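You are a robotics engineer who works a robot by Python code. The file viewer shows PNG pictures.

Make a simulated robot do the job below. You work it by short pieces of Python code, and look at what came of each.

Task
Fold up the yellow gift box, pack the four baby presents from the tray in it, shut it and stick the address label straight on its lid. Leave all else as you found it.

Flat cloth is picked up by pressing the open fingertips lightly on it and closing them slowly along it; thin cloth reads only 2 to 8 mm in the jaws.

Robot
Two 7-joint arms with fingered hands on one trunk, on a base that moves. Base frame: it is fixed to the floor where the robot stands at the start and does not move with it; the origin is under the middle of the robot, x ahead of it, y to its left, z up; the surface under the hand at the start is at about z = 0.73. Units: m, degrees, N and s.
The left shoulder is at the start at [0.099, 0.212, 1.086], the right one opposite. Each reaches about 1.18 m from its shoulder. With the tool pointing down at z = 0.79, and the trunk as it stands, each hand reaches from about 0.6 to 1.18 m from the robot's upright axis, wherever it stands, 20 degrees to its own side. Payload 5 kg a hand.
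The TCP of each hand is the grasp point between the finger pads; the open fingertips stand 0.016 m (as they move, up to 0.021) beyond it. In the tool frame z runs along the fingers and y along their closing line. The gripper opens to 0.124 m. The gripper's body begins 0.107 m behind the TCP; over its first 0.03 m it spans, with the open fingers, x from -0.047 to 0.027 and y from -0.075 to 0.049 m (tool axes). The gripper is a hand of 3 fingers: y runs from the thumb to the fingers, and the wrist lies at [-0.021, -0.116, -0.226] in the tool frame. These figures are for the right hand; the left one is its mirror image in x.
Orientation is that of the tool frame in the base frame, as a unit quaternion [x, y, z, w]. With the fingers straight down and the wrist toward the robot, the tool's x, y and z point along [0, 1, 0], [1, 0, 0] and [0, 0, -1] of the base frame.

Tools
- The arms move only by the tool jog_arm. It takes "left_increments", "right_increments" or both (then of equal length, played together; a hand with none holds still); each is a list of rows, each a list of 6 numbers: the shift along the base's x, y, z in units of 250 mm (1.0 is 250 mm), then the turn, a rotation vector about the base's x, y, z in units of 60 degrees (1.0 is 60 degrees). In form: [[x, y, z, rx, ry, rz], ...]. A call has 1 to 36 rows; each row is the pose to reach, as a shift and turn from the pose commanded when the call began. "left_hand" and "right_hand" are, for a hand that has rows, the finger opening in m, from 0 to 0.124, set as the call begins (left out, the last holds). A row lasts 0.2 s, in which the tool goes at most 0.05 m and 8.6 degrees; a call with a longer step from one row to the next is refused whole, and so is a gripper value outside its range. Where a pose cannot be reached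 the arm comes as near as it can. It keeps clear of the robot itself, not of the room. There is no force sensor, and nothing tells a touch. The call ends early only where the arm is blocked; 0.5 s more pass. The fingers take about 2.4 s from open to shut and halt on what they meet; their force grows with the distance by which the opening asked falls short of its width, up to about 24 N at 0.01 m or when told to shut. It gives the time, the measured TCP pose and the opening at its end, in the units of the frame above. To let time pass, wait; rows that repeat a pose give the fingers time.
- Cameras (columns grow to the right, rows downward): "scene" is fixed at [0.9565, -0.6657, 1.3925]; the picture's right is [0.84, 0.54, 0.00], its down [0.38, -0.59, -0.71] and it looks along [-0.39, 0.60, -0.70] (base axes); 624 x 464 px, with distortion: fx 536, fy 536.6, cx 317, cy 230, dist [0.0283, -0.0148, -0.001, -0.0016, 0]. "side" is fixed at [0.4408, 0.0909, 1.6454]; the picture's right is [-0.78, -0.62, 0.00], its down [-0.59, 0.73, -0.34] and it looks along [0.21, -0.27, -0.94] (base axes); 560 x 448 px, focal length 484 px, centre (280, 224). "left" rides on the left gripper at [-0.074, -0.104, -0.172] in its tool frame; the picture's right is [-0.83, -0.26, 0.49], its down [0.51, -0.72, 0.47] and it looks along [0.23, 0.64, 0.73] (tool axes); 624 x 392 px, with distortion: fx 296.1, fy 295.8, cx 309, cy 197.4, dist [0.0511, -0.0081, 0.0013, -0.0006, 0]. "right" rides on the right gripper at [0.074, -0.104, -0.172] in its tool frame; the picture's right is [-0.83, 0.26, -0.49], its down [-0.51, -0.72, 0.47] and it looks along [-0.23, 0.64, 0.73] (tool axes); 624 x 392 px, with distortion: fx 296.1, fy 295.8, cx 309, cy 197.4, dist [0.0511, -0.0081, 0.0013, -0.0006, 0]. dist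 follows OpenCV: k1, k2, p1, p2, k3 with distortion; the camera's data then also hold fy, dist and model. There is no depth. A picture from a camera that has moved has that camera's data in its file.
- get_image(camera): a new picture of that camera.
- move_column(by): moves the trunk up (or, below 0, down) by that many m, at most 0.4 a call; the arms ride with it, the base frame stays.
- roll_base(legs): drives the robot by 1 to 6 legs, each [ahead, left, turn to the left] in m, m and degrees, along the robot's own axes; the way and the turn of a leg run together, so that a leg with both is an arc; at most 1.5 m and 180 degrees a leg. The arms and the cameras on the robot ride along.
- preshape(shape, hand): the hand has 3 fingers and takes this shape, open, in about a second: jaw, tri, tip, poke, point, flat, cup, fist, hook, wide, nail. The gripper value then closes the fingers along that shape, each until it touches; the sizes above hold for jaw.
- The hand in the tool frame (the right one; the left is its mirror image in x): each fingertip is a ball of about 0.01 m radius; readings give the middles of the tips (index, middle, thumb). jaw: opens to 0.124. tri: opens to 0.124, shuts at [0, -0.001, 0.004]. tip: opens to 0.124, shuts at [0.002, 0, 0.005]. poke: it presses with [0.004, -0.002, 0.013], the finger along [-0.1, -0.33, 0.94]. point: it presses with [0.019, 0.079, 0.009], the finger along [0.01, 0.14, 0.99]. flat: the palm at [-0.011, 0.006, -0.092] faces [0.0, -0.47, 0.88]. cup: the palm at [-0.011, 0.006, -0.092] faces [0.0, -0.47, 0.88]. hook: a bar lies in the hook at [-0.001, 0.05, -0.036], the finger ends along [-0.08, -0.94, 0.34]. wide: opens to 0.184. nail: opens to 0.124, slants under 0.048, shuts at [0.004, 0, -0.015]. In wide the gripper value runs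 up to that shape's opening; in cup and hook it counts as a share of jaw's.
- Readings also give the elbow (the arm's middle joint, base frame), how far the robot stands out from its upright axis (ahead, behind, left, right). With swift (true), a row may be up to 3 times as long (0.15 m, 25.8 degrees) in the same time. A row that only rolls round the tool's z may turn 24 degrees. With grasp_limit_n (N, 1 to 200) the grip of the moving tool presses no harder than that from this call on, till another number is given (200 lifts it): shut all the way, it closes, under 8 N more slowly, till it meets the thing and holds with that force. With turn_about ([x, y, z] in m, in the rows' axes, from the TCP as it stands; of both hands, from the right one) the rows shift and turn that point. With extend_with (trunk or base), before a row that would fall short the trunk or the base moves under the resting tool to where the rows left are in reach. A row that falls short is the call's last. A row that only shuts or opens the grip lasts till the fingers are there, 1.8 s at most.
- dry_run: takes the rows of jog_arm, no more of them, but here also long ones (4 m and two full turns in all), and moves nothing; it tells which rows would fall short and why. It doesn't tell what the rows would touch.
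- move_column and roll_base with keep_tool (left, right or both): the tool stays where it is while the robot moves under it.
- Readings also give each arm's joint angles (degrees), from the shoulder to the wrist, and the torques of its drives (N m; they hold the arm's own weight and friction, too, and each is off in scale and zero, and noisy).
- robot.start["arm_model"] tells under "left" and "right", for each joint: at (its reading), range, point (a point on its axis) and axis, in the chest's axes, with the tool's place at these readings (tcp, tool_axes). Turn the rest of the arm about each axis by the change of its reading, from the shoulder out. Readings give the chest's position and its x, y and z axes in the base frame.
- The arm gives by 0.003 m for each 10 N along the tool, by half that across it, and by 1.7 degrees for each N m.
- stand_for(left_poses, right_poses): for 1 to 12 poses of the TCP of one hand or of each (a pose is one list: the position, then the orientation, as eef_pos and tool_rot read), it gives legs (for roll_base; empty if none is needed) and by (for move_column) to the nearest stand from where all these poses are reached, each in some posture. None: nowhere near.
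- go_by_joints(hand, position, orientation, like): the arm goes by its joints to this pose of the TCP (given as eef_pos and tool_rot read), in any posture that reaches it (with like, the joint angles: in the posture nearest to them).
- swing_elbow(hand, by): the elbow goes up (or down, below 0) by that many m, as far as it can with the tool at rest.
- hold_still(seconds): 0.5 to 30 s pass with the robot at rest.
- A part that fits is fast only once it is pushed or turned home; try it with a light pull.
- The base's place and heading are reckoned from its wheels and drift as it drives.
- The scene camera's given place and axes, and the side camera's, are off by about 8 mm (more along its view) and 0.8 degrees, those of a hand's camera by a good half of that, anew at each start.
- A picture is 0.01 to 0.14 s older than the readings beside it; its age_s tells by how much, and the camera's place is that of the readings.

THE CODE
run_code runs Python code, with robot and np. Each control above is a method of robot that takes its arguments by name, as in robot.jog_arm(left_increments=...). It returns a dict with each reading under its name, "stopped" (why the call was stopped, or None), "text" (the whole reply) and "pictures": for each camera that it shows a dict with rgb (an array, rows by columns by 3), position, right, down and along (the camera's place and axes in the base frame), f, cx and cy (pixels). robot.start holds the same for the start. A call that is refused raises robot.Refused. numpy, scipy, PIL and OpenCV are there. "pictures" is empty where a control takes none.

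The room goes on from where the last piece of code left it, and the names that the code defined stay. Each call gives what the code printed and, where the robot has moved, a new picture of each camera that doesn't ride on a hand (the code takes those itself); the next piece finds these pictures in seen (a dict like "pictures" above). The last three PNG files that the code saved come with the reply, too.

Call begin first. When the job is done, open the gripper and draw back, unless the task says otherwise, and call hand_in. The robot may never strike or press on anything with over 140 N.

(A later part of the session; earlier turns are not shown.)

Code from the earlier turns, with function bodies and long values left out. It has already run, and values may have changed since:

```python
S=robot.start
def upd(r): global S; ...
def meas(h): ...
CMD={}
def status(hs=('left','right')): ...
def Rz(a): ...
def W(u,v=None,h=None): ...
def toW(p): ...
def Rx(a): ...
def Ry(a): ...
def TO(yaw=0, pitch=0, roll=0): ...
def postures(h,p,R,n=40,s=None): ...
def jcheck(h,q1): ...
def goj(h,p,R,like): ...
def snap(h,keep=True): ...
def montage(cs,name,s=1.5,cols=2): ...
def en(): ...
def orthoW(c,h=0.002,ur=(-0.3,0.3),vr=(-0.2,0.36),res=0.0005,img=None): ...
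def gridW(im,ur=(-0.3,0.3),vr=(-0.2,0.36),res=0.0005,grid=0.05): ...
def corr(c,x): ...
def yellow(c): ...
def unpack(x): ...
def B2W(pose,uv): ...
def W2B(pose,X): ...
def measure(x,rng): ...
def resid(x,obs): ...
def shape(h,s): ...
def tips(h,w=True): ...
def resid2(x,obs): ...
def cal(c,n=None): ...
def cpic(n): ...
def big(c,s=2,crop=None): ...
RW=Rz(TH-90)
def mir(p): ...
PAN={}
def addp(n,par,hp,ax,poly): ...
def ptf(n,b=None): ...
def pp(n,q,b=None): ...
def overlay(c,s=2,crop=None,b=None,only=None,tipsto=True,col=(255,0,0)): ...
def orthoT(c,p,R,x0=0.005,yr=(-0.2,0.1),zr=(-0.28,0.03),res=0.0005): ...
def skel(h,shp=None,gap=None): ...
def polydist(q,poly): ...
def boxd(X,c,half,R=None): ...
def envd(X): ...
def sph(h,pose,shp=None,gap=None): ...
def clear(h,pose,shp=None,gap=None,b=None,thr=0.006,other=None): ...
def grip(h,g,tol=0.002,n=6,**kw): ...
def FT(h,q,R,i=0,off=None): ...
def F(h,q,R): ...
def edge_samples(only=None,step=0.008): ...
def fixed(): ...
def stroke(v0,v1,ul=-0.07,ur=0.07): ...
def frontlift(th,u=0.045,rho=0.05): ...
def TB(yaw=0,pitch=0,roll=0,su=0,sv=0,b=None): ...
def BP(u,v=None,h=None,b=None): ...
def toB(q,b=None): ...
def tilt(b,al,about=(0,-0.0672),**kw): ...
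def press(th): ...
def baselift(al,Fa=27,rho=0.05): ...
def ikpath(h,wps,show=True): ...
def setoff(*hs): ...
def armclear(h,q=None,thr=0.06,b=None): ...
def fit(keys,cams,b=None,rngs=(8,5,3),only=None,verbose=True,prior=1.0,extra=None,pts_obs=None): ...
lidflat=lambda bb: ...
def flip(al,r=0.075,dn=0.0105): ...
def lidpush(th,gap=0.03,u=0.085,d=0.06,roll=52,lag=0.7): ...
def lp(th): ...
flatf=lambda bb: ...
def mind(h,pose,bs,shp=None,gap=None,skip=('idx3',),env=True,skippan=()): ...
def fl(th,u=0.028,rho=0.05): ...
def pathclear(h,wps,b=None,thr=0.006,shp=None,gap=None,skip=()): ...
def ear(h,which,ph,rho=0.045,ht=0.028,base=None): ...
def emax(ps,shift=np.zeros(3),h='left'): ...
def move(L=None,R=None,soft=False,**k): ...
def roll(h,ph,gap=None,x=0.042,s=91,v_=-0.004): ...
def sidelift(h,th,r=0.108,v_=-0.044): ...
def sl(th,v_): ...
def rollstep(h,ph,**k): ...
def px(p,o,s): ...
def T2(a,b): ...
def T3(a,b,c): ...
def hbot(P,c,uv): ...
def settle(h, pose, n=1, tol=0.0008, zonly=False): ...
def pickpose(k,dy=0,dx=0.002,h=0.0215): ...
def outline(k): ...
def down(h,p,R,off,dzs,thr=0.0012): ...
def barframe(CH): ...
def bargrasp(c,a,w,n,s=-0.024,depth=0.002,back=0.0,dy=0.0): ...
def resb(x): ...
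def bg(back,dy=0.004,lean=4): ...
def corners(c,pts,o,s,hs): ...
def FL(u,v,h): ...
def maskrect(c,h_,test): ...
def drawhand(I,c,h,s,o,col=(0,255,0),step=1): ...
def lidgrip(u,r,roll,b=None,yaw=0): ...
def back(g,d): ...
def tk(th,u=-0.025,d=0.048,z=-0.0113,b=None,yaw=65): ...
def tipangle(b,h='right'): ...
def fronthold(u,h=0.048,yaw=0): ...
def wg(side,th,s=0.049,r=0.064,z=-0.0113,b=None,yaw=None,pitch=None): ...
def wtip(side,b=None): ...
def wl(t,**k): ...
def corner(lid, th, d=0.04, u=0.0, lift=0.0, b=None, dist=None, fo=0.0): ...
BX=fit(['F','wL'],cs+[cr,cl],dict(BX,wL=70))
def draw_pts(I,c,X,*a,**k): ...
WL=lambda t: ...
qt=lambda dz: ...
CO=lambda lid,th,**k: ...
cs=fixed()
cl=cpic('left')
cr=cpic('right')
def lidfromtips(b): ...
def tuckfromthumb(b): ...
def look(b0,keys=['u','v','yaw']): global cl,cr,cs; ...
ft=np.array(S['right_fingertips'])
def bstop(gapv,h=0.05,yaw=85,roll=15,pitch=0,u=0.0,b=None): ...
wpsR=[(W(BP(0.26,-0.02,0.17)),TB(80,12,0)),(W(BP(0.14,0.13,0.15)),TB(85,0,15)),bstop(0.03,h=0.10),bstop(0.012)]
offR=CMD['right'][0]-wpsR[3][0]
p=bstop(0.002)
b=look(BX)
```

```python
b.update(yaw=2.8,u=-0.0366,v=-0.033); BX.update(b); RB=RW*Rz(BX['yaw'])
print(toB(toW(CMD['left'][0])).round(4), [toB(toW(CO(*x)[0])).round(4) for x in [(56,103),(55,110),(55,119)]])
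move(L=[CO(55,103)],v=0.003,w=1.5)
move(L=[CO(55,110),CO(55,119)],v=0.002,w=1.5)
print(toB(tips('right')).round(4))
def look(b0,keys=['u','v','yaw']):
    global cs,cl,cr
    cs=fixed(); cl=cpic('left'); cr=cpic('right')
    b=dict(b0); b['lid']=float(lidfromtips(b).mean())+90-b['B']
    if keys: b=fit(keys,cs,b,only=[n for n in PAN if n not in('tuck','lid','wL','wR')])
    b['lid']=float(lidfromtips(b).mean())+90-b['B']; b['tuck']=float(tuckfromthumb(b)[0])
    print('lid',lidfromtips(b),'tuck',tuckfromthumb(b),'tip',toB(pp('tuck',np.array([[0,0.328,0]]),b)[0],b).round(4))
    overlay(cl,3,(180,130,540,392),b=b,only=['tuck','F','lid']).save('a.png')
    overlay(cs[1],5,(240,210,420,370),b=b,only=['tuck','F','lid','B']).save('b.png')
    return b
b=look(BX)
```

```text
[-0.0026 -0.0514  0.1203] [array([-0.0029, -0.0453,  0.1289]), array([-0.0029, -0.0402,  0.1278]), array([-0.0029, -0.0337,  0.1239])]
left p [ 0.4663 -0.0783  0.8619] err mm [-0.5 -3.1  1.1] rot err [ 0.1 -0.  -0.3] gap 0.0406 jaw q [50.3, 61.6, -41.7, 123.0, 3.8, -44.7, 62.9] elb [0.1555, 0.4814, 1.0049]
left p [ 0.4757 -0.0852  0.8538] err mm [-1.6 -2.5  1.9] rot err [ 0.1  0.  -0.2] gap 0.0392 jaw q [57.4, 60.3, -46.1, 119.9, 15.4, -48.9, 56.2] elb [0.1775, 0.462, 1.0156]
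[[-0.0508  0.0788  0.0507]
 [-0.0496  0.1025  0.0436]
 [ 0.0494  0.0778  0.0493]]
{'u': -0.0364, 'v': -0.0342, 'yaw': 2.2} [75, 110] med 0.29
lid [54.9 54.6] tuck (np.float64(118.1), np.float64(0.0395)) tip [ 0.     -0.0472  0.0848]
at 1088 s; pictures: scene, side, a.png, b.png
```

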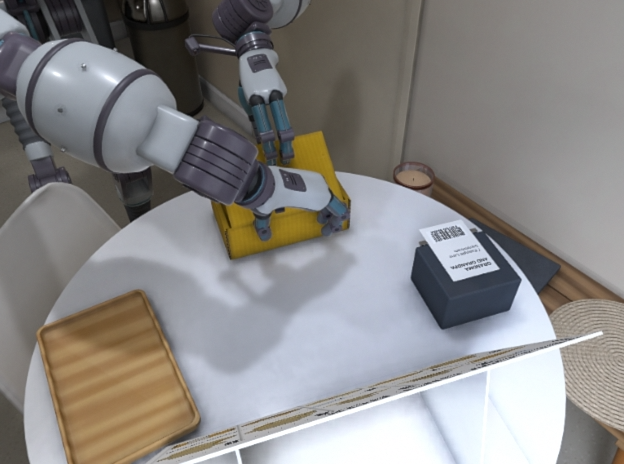

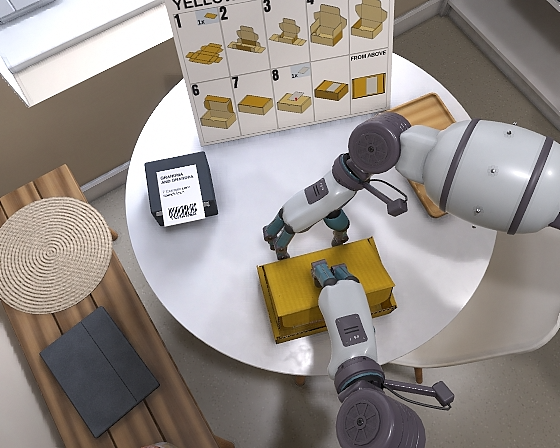

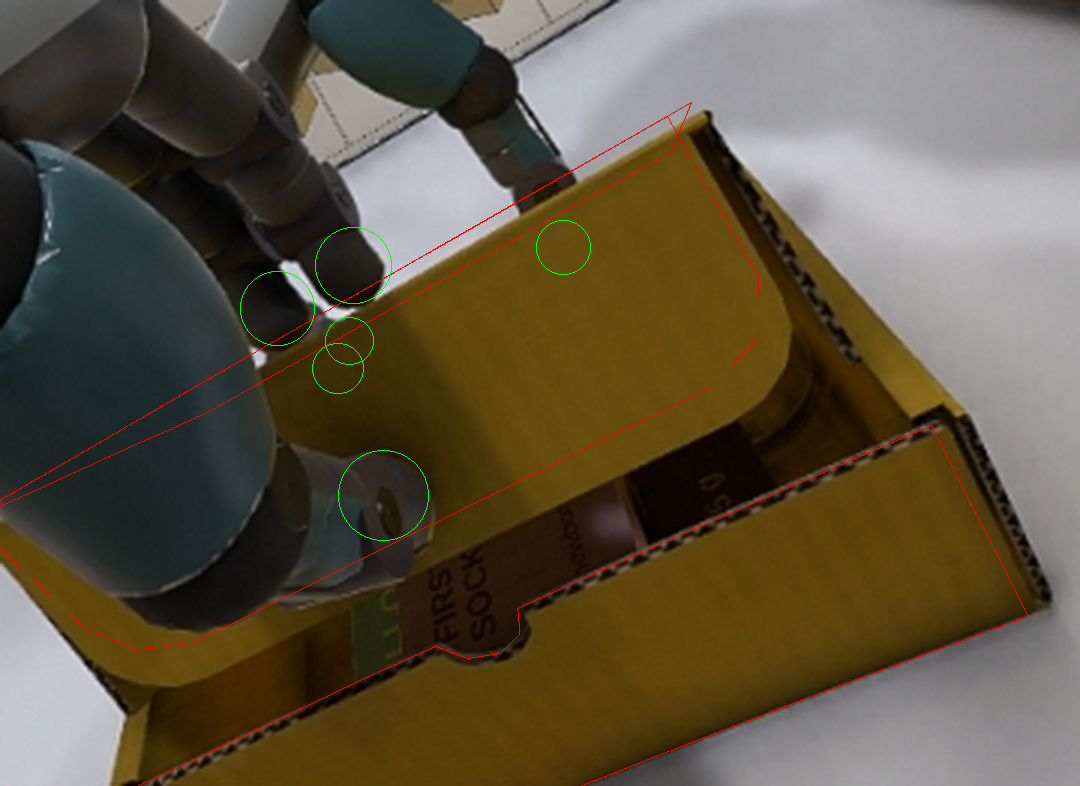

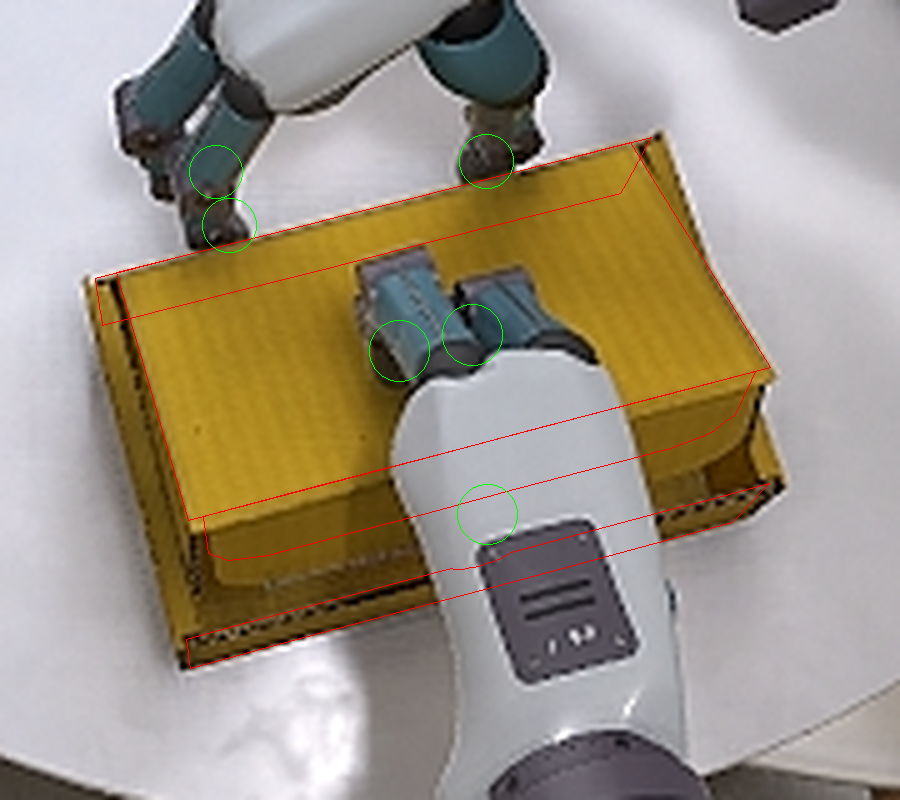

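```python
move(L=[CO(58,119),CO(62,118),CO(65,117)],v=0.003,w=1.5)
b=look(BX)
print(clear('left',meas('left'),b=b,thr=0.01))
```

```text
left p [ 0.4671 -0.0791  0.8383] err mm [-1.2 -3.5  3.2] rot err [ 0.3  0.2 -0.2] gap 0.0409 jaw q [42.4, 58.3, -37.8, 120.6, -9.6, -39.1, 68.8] elb [0.1278, 0.4798, 0.9746]
{'u': -0.0363, 'v': -0.0341, 'yaw': 2.4} [81, 119] med 0.29
lid [64.  63.6] tuck (np.float64(112.7), np.float64(0.0411)) tip [-0.     -0.0538  0.0668]
{'F': ('thb3', 8.8), 'lid': ('idx3', -0.4), 'tuck': ('thb3', -1.0)}
at 1091 s; pictures: scene, side, a.png, b.png
```

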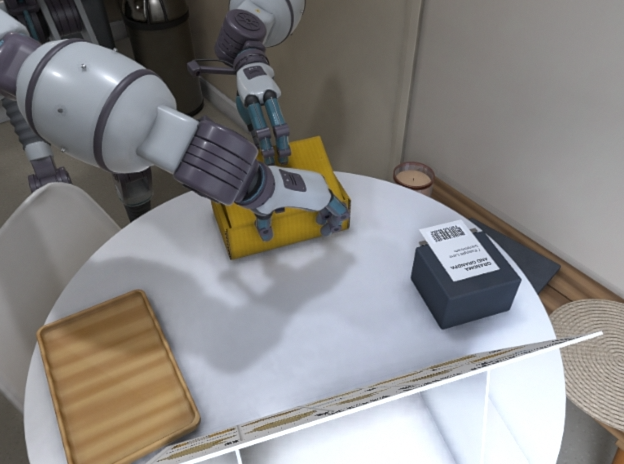

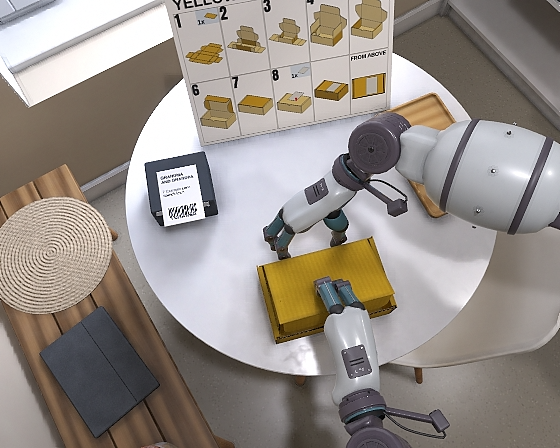

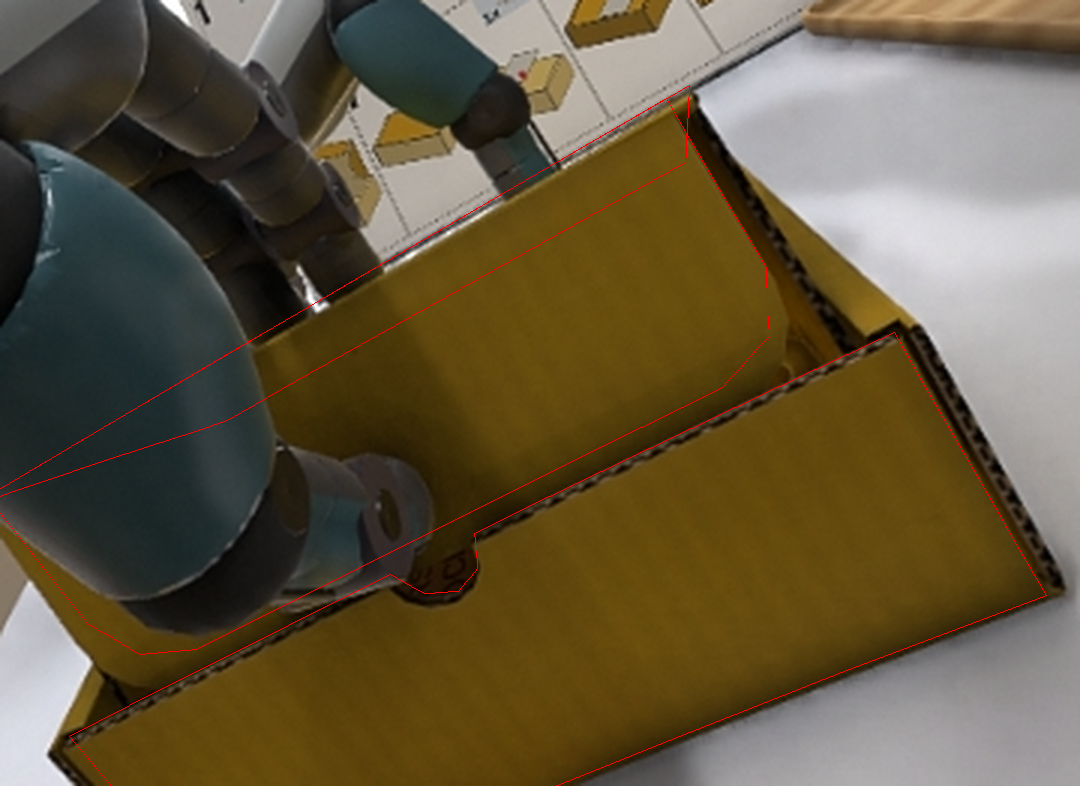

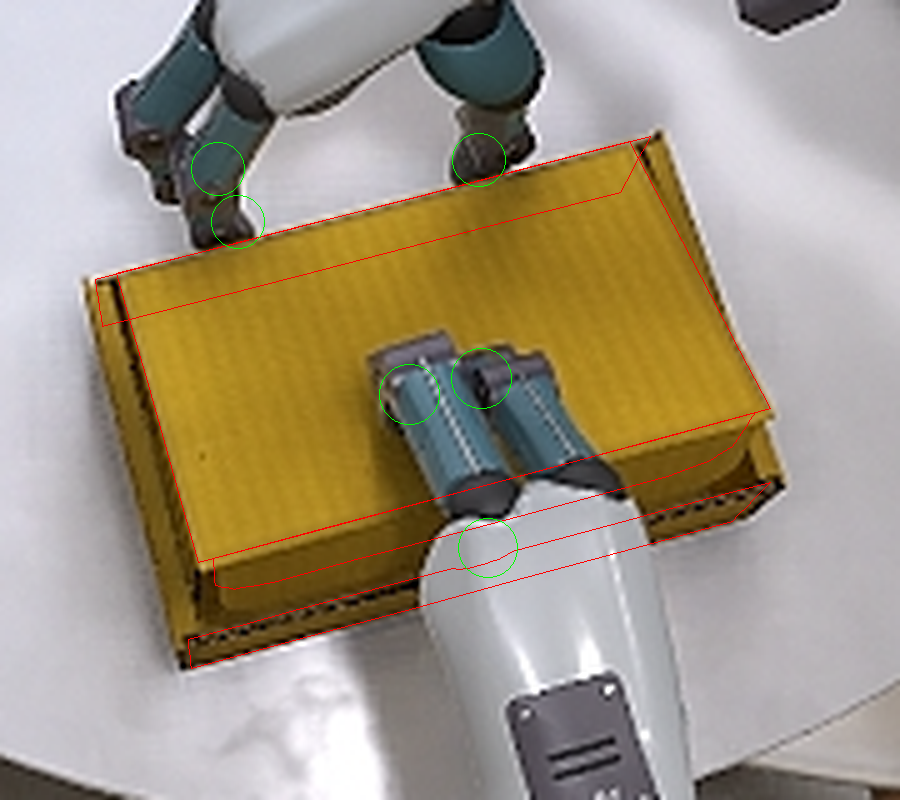

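```python
move(L=[CO(66.5,119),CO(68.3,120)],v=0.002,w=1.2)
b=look(BX,keys=None)
print(clear('left',meas('left'),b=b,thr=0.01)); print(toB(tips('left')).round(4))
```

```text
left p [ 0.4685 -0.0791  0.829 ] err mm [-1.6 -1.9  1.6] rot err [ 0.2  0.1 -0.2] gap 0.0408 jaw q [39.3, 56.6, -35.6, 119.4, -15.8, -36.5, 71.5] elb [0.1161, 0.4759, 0.96]
lid [68.6 68.2] tuck (np.float64(116.0), np.float64(0.0415)) tip [ 0.     -0.0496  0.0573]
{'F': ('thb3', 0.8), 'lid': ('idx3', -0.5), 'tuck': ('thb3', -0.7)}
[[ 0.0089 -0.0153  0.1141]
 [-0.0159 -0.0141  0.1143]
 [-0.0014 -0.0631  0.0764]]
at 1092 s; pictures: scene, side, a.png, b.png
```

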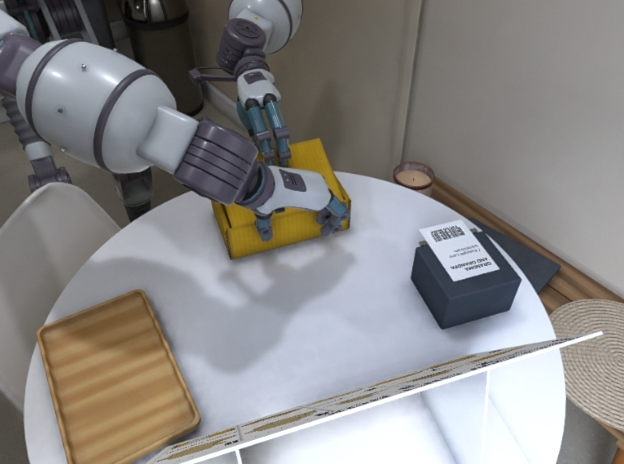

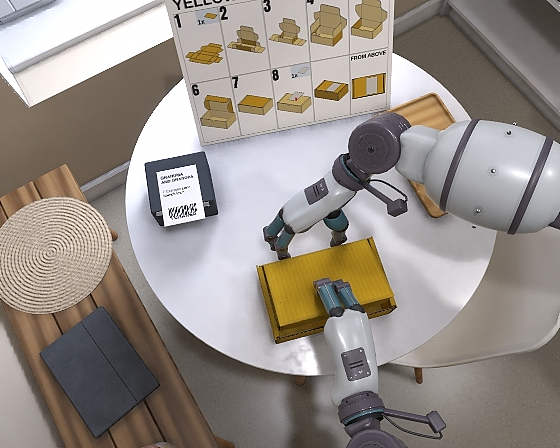

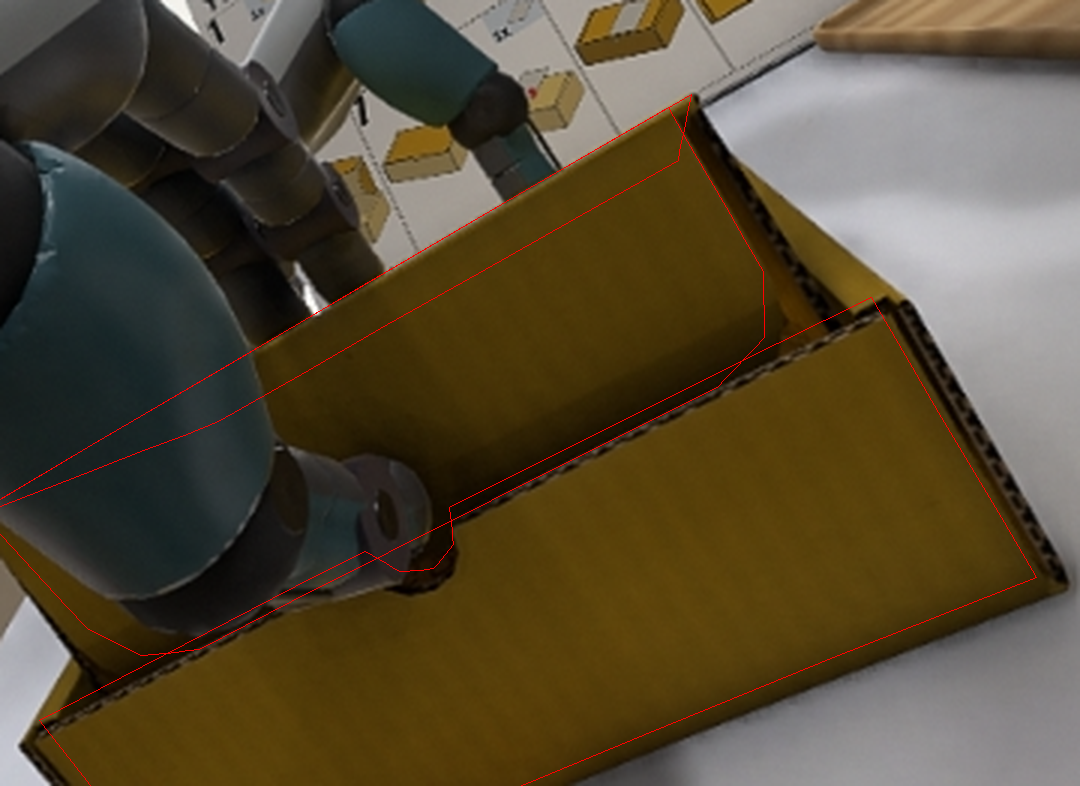

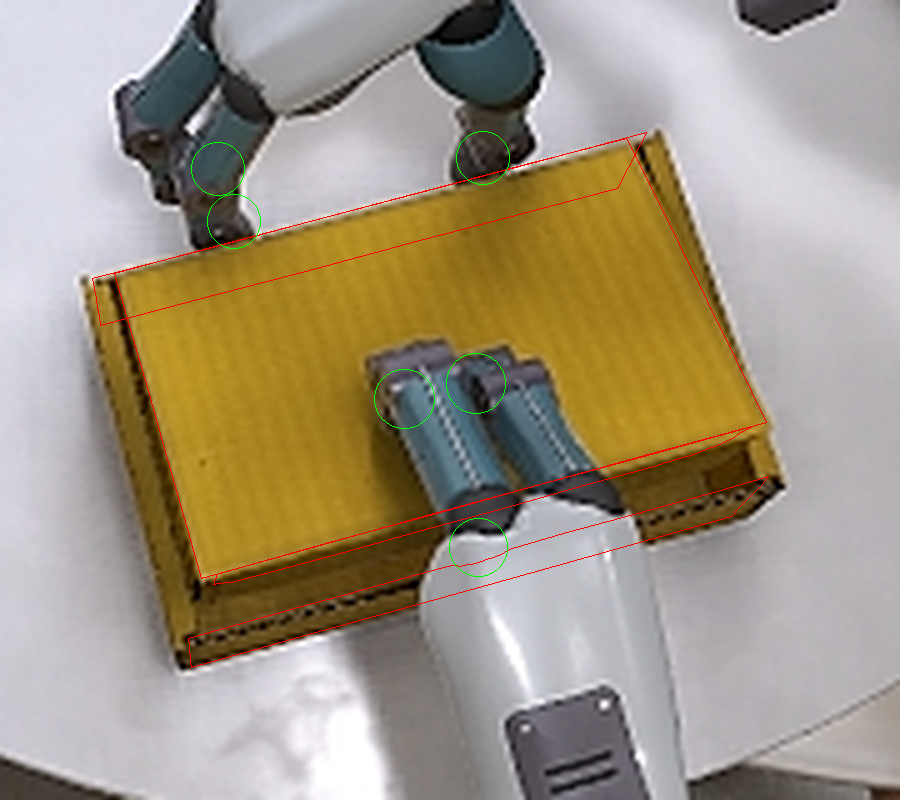

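```python
BX.update(u=-0.0363,v=-0.0341,yaw=2.4); RB=RW*Rz(BX['yaw'])
fl=np.array(S['left_fingertips']); fm=(fl[0]+fl[1])/2
pc,Rc=CMD['left']; P0=pc+Rc.apply(fm); print(toB(toW(P0)))
hpB=toB(pp('lid',np.array([[0,0.1365,0]]),BX)[0]); print(hpB)
d0=toB(toW(P0))-hpB; r0=np.hypot(d0[1],d0[2]); a0=np.degrees(np.arctan2(-d0[1],d0[2])); print(r0,a0)
def lidpress(da,pit,dr=0):
    a=np.radians(a0+da); q=hpB+np.array([d0[0],-(r0+dr)*np.sin(a),(r0+dr)*np.cos(a)]); R=TB(0,pit)
    return (W(BP(q))-R.apply(fm),R)
wps=[lidpress(0,35),lidpress(0.5,25),lidpress(1,15),lidpress(2,5)]
for p,l in zip(wps,(68,68.5,69,70)): print(clear('left',p,b=dict(BX,lid=l,tuck=102),thr=0.01,other=(meas('right'),)))
move(L=wps,v=0.006,w=3)
b=look(BX,keys=['u','v','yaw'])
```

```text
[-0.0062 -0.0135  0.1127]
[0.     0.0666 0.0708]
0.09039815102104781 62.377444284480966
{'F': ('thb3', 0.1), 'lid': ('idx3', -1.3), 'tuck': ('thb3', -9.3)}
{'F': ('thb3', 7.9), 'lid': ('idx3', -1.4), 'tuck': ('thb3', -2.4)}
{'lid': ('mid3', -1.6), 'tuck': ('thb3', 2.7)}
{'lid': ('mid3', -1.7), 'tuck': ('thb3', 6.1)}
left p [ 0.4681 -0.0753  0.8433] err mm [ 2.4 -1.5  1.5] rot err [-0.1 -0.1 -0.2] gap 0.0398 jaw q [68.6, 58.9, -51.5, 115.8, 38.6, -62.1, 44.1] elb [0.218, 0.4362, 1.0365]
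{'u': -0.0367, 'v': -0.037, 'yaw': 2.6} [85, 121] med 0.3
lid [69.  68.8] tuck (np.float64(99.2), np.float64(0.0136)) tip [-0.     -0.0674  0.0574]
at 1095 s; pictures: scene, side, a.png, b.png
```

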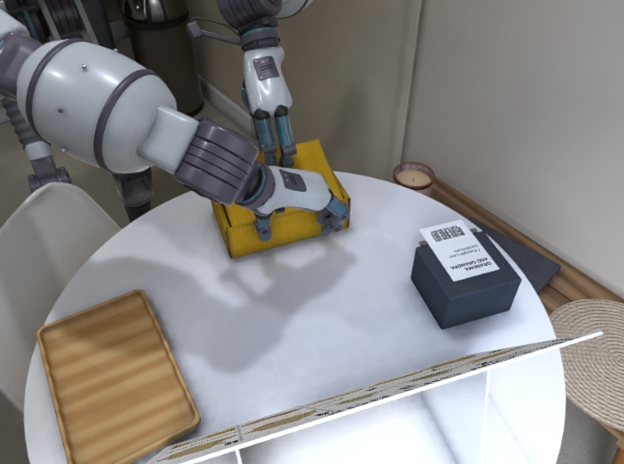

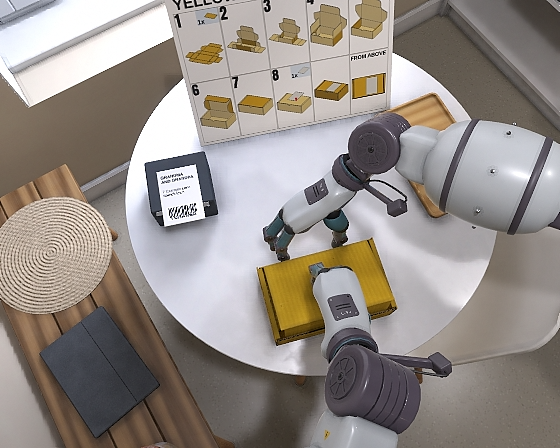

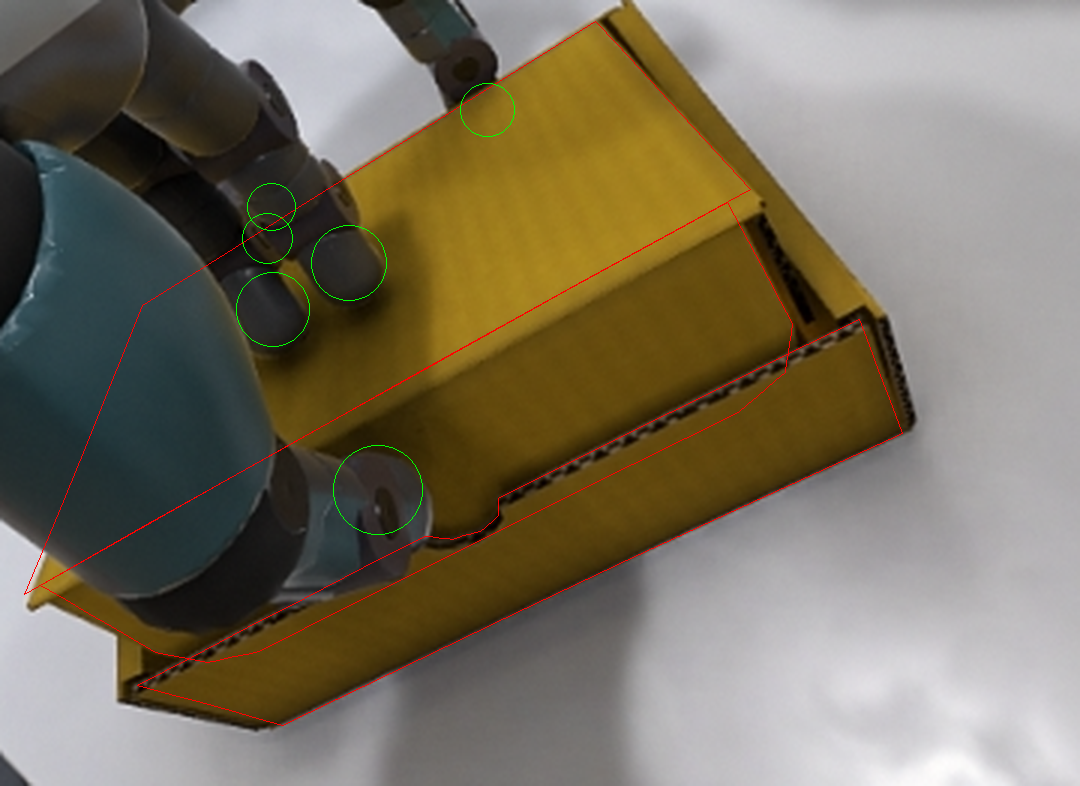

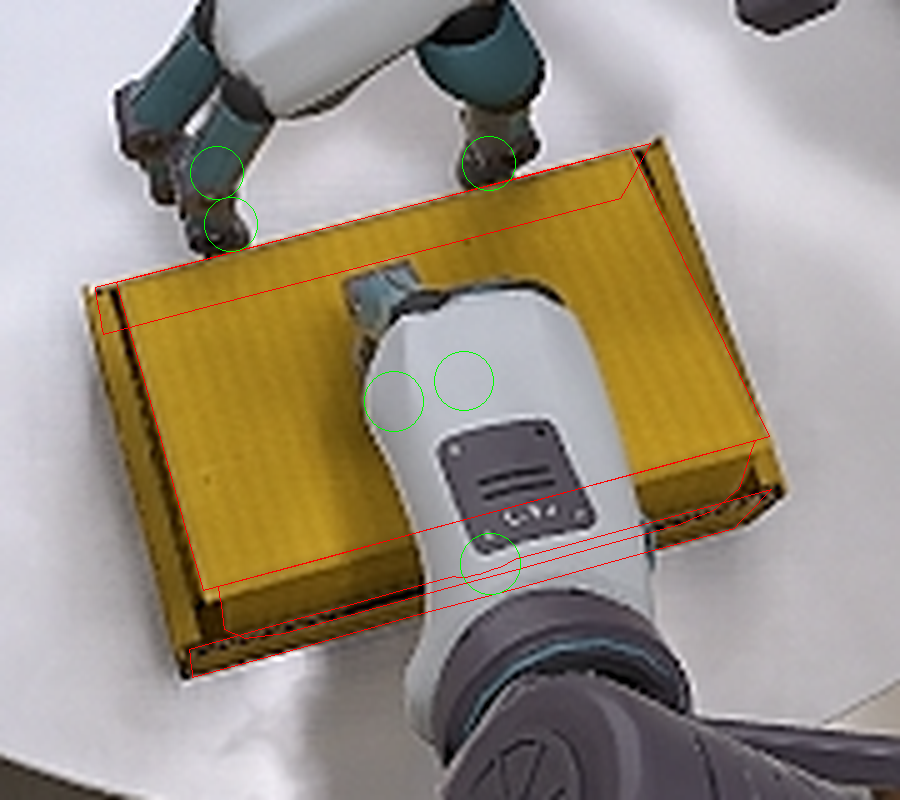

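```python
move(L=[lidpress(6,2),lidpress(10,0),lidpress(14,0)],v=0.004,w=2)
b=look(b,keys=['u','v','yaw'])
```

```text
left p [ 0.461  -0.0724  0.8299] err mm [ 0.2 -2.1  3.3] rot err [-0.4 -0.1 -0.3] gap 0.0401 jaw q [69.6, 57.7, -52.4, 113.9, 42.5, -65.2, 41.9] elb [0.2225, 0.426, 1.035]
{'u': -0.0367, 'v': -0.037, 'yaw': 2.7} [89, 117] med 0.29
lid [80.7 81.1] tuck (np.float64(40.9), np.float64(0.0106)) tip [-0.    -0.114  0.059]
at 1097 s; pictures: scene, side, a.png, b.png
```

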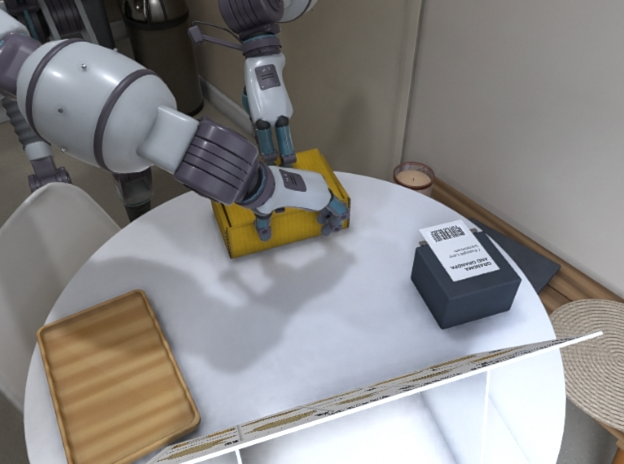

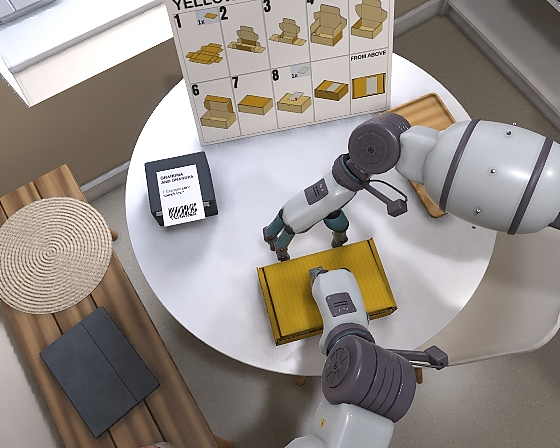

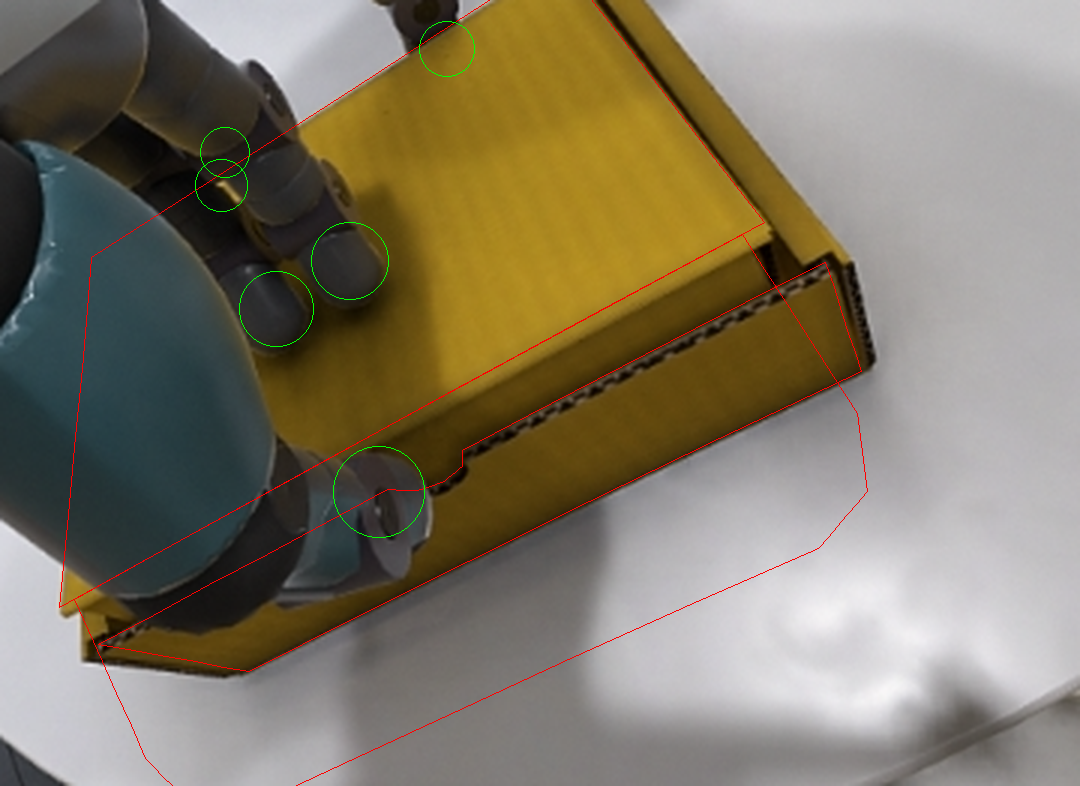

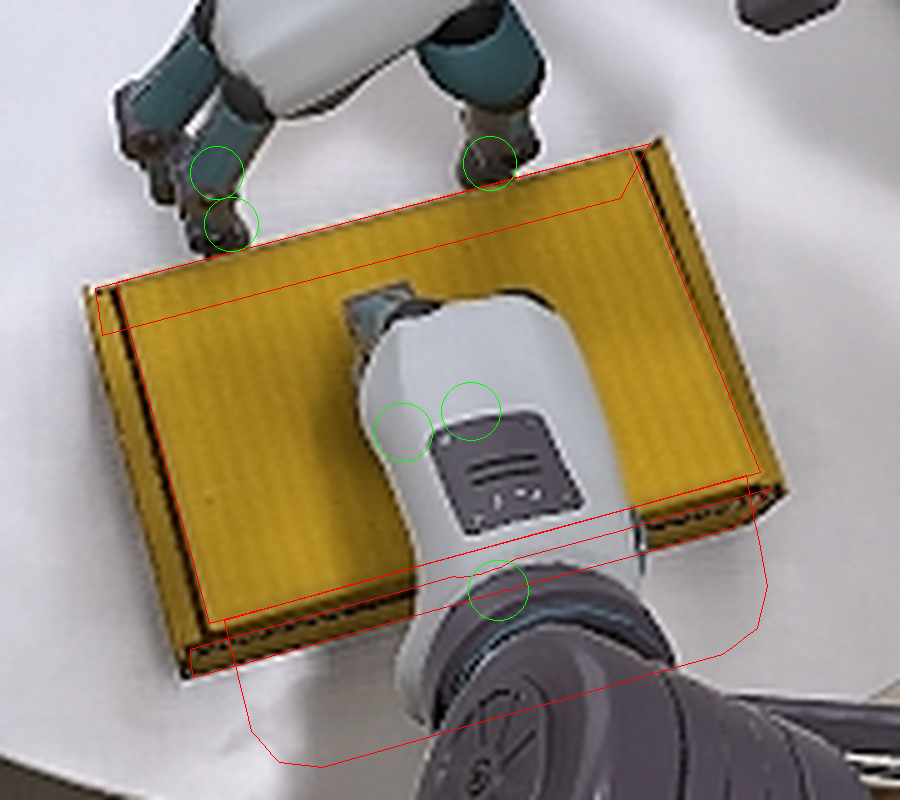

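```python
b['tuck']=92; BX.update(b); RB=RW*Rz(BX['yaw'])
for da in (18,20.5,22,23.5,25):
    p=lidpress(da,0); move(L=[p],v=0.003,quiet=True,hold=1)
    e=(meas('left')[0]-p[0])[2]*1000
    print(da,lidfromtips(BX),toB(tips('left'))[:2,2].round(4),'z err',round(e,1))
def look2(b0,keys=['u','v','yaw']):
    global cs,cl,cr
    cs=fixed(); cl=cpic('left'); cr=cpic('right')
    b=dict(b0)
    if keys: b=fit(keys,cs,b,only=[n for n in PAN if n not in('tuck','lid','wL','wR')])
    big(cl,3,(180,100,540,392)).save('a.png')
    big(cs[1],5,(240,210,420,370)).save('b.png')
    return b
b=look2(dict(BX,lid=89.5))
```

```text
18 [84.9 85.2] [0.089  0.0888] z err 3.5
20.5 [87.4 87.8] [0.0853 0.0847] z err 3.6
22 [88.6 89.6] [0.0835 0.0819] z err 3.0
23.5 [90.6 90.7] [0.0803 0.0803] z err 3.0
25 [91. 91.] [0.0798 0.0797] z err 5.1
{'u': -0.0367, 'v': -0.0371, 'yaw': 2.5} [95, 124] med 0.25
at 1101 s; pictures: scene, side, a.png, b.png
```

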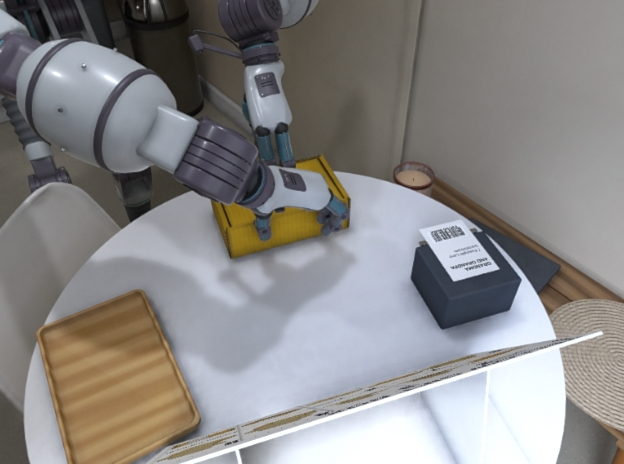

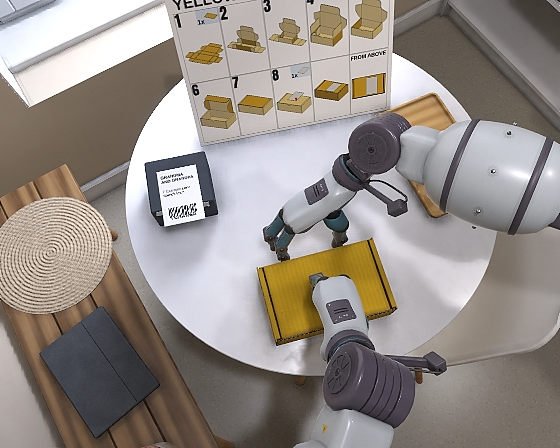

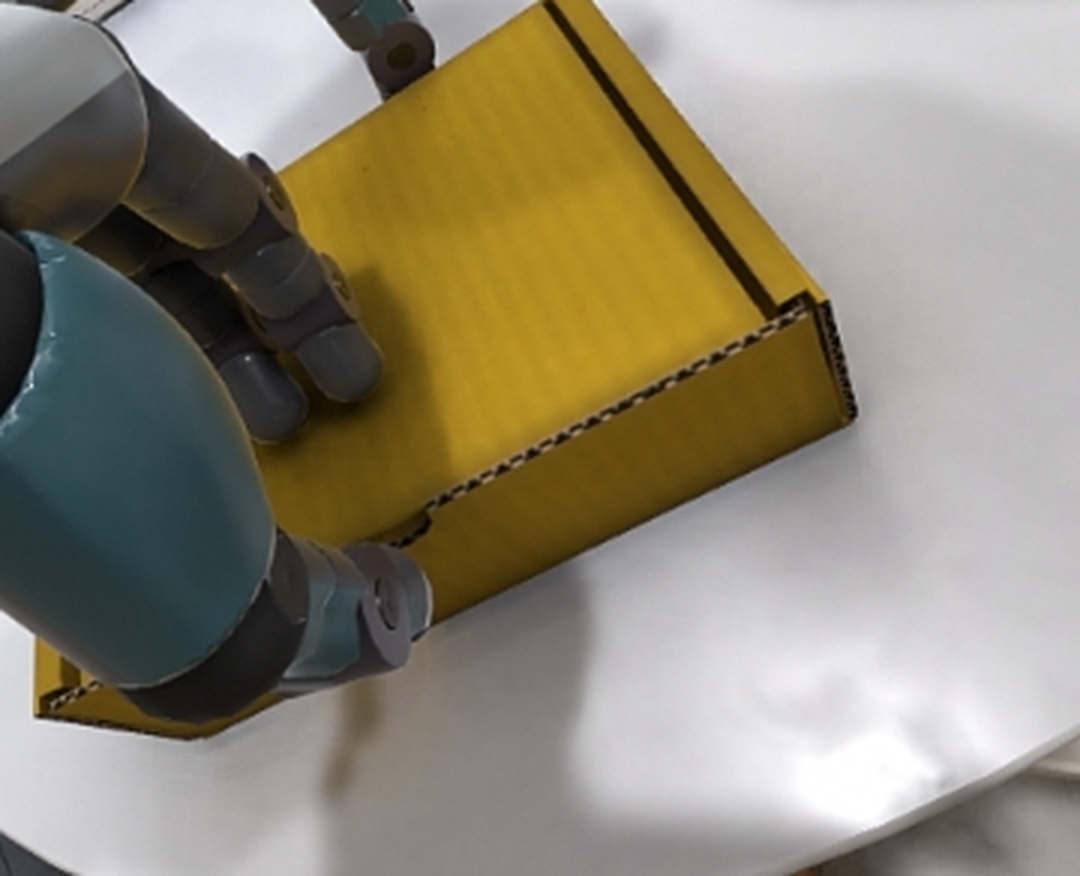

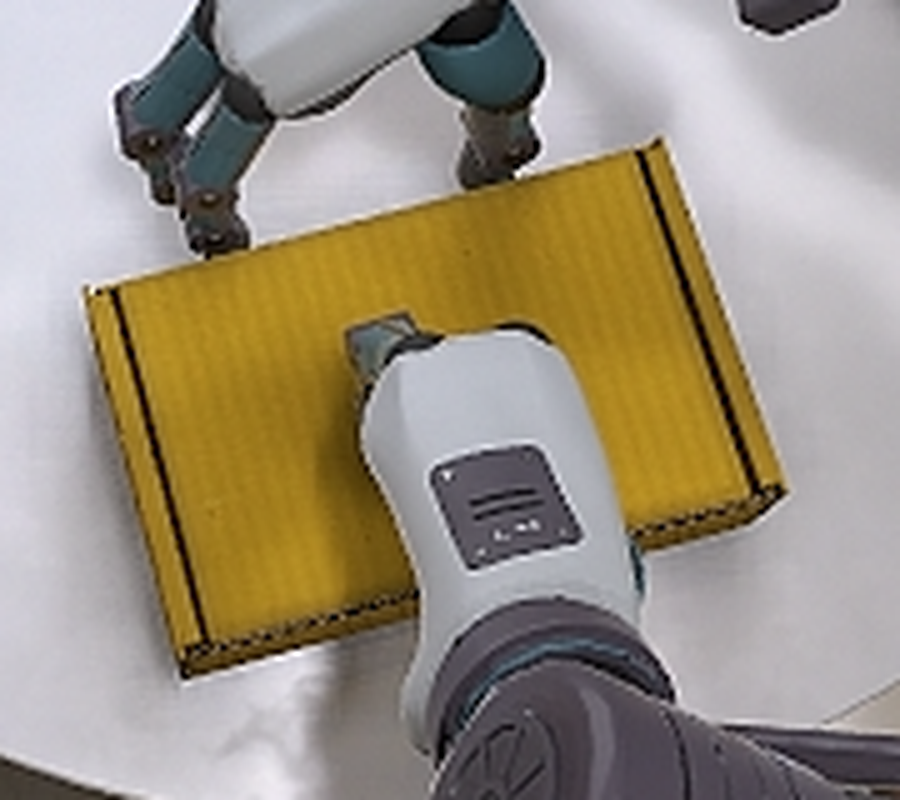

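```python
BX.update(b); BX['lid']=90; BX['wL']=BX['wR']=88; RB=RW*Rz(BX['yaw'])
ft=np.array(S['right_fingertips'])
wpsR=[bstop(0.015),bstop(0.04,h=0.11),(W(BP(0.14,0.13,0.16)),TB(85,0,15)),(W(BP(0.27,0.02,0.17)),TB(80,12,0))]
print(pathclear('right',wpsR[1:],thr=0.01))
move(R=wpsR[:1],v=0.006); move(R=wpsR[1:],v=0.025,w=5)
status(['left'])
upd(robot.hold_still(seconds=30)); upd(robot.hold_still(seconds=30))
print(lidfromtips(BX))
b=look2(BX)
```

```text
{'B': ('thb3', 8.1, 0.0), 'lid': ('thb3', 9.6, 0.0)}
right p [ 0.5773 -0.1548  0.7852] err mm [-1.6  2.6  2. ] rot err [0.2 0.2 0. ] gap 0.0835 jaw q [102.9, -9.7, -93.5, 21.9, 125.0, -61.7, -53.0] elb [0.1338, -0.306, 1.1063]
STOPPED: None
time: 1102.7
right hand out of reach, approached as far as the arm can: row 3 (row 3: the arm is stretched; short by 0.008 m and 0.0 degrees)
right joints allow a turn about the tool's z of: [0.0, 0.0]
right p [ 0.5934 -0.17    0.836 ] err mm [235.8 161.9 -64. ] rot err [ 1.7 19.1  6.5] gap 0.0835 jaw q [105.7, -15.0, -88.4, 9.9, 123.2, -68.7, -56.9] elb [0.1493, -0.2694, 1.1342]
Traceback (most recent call last):
  File "code196", line 5, in <module>
    move(R=wpsR[:1],v=0.006); move(R=wpsR[1:],v=0.025,w=5)
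                              ~~~~^^^^^^^^^^^^^^^^^^^^^^^^
  File "code64", line 7, in move
    if not ok and not soft: raise RuntimeError('move fell short or was stopped')
                            ^^^^^^^^^^^^^^^^^^^^^^^^^^^^^^^^^^^^^^^^^^^^^^^^^^^^
RuntimeError: move fell short or was stopped
at 1103 s; pictures: scene, side
```

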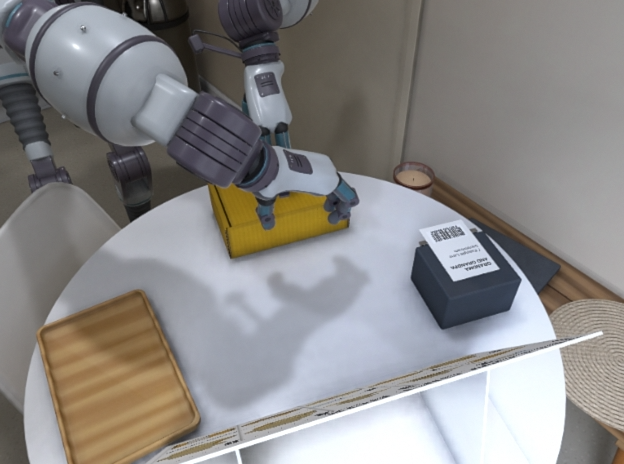

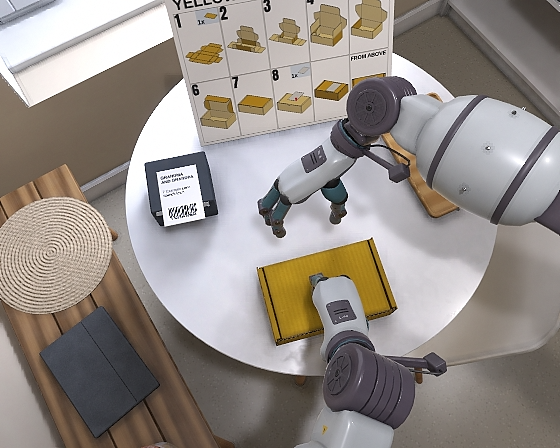

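```python
print(pathclear('right',wpsR[2:],thr=0.01))
move(R=wpsR[2:],v=0.025,w=5)
status(['left'])
upd(robot.hold_still(seconds=30)); upd(robot.hold_still(seconds=30))
print(lidfromtips(BX))
b=look2(BX)
```

```text
{}
right p [ 0.3589 -0.3303  0.9018] err mm [1.3 1.6 1.8] rot err [-0.4 -0.3 -0.1] gap 0.0836 jaw q [114.6, 44.1, -101.3, 100.9, 104.0, -30.3, -25.5] elb [-0.1288, -0.6471, 1.1991]
left p [ 0.4564 -0.0696  0.8139] err mm [-0.1 -2.6  4.5] rot err [-0.6 -0.3 -0. ] gap 0.0403 jaw q [67.9, 57.8, -52.4, 114.1, 40.5, -63.9, 43.2] elb [0.2167, 0.4332, 1.0301]
[90.9 90.8]
{'u': -0.0365, 'v': -0.0371, 'yaw': 2.6} [134, 130] med 0.24
at 1166 s; pictures: scene, side, a.png, b.png
```

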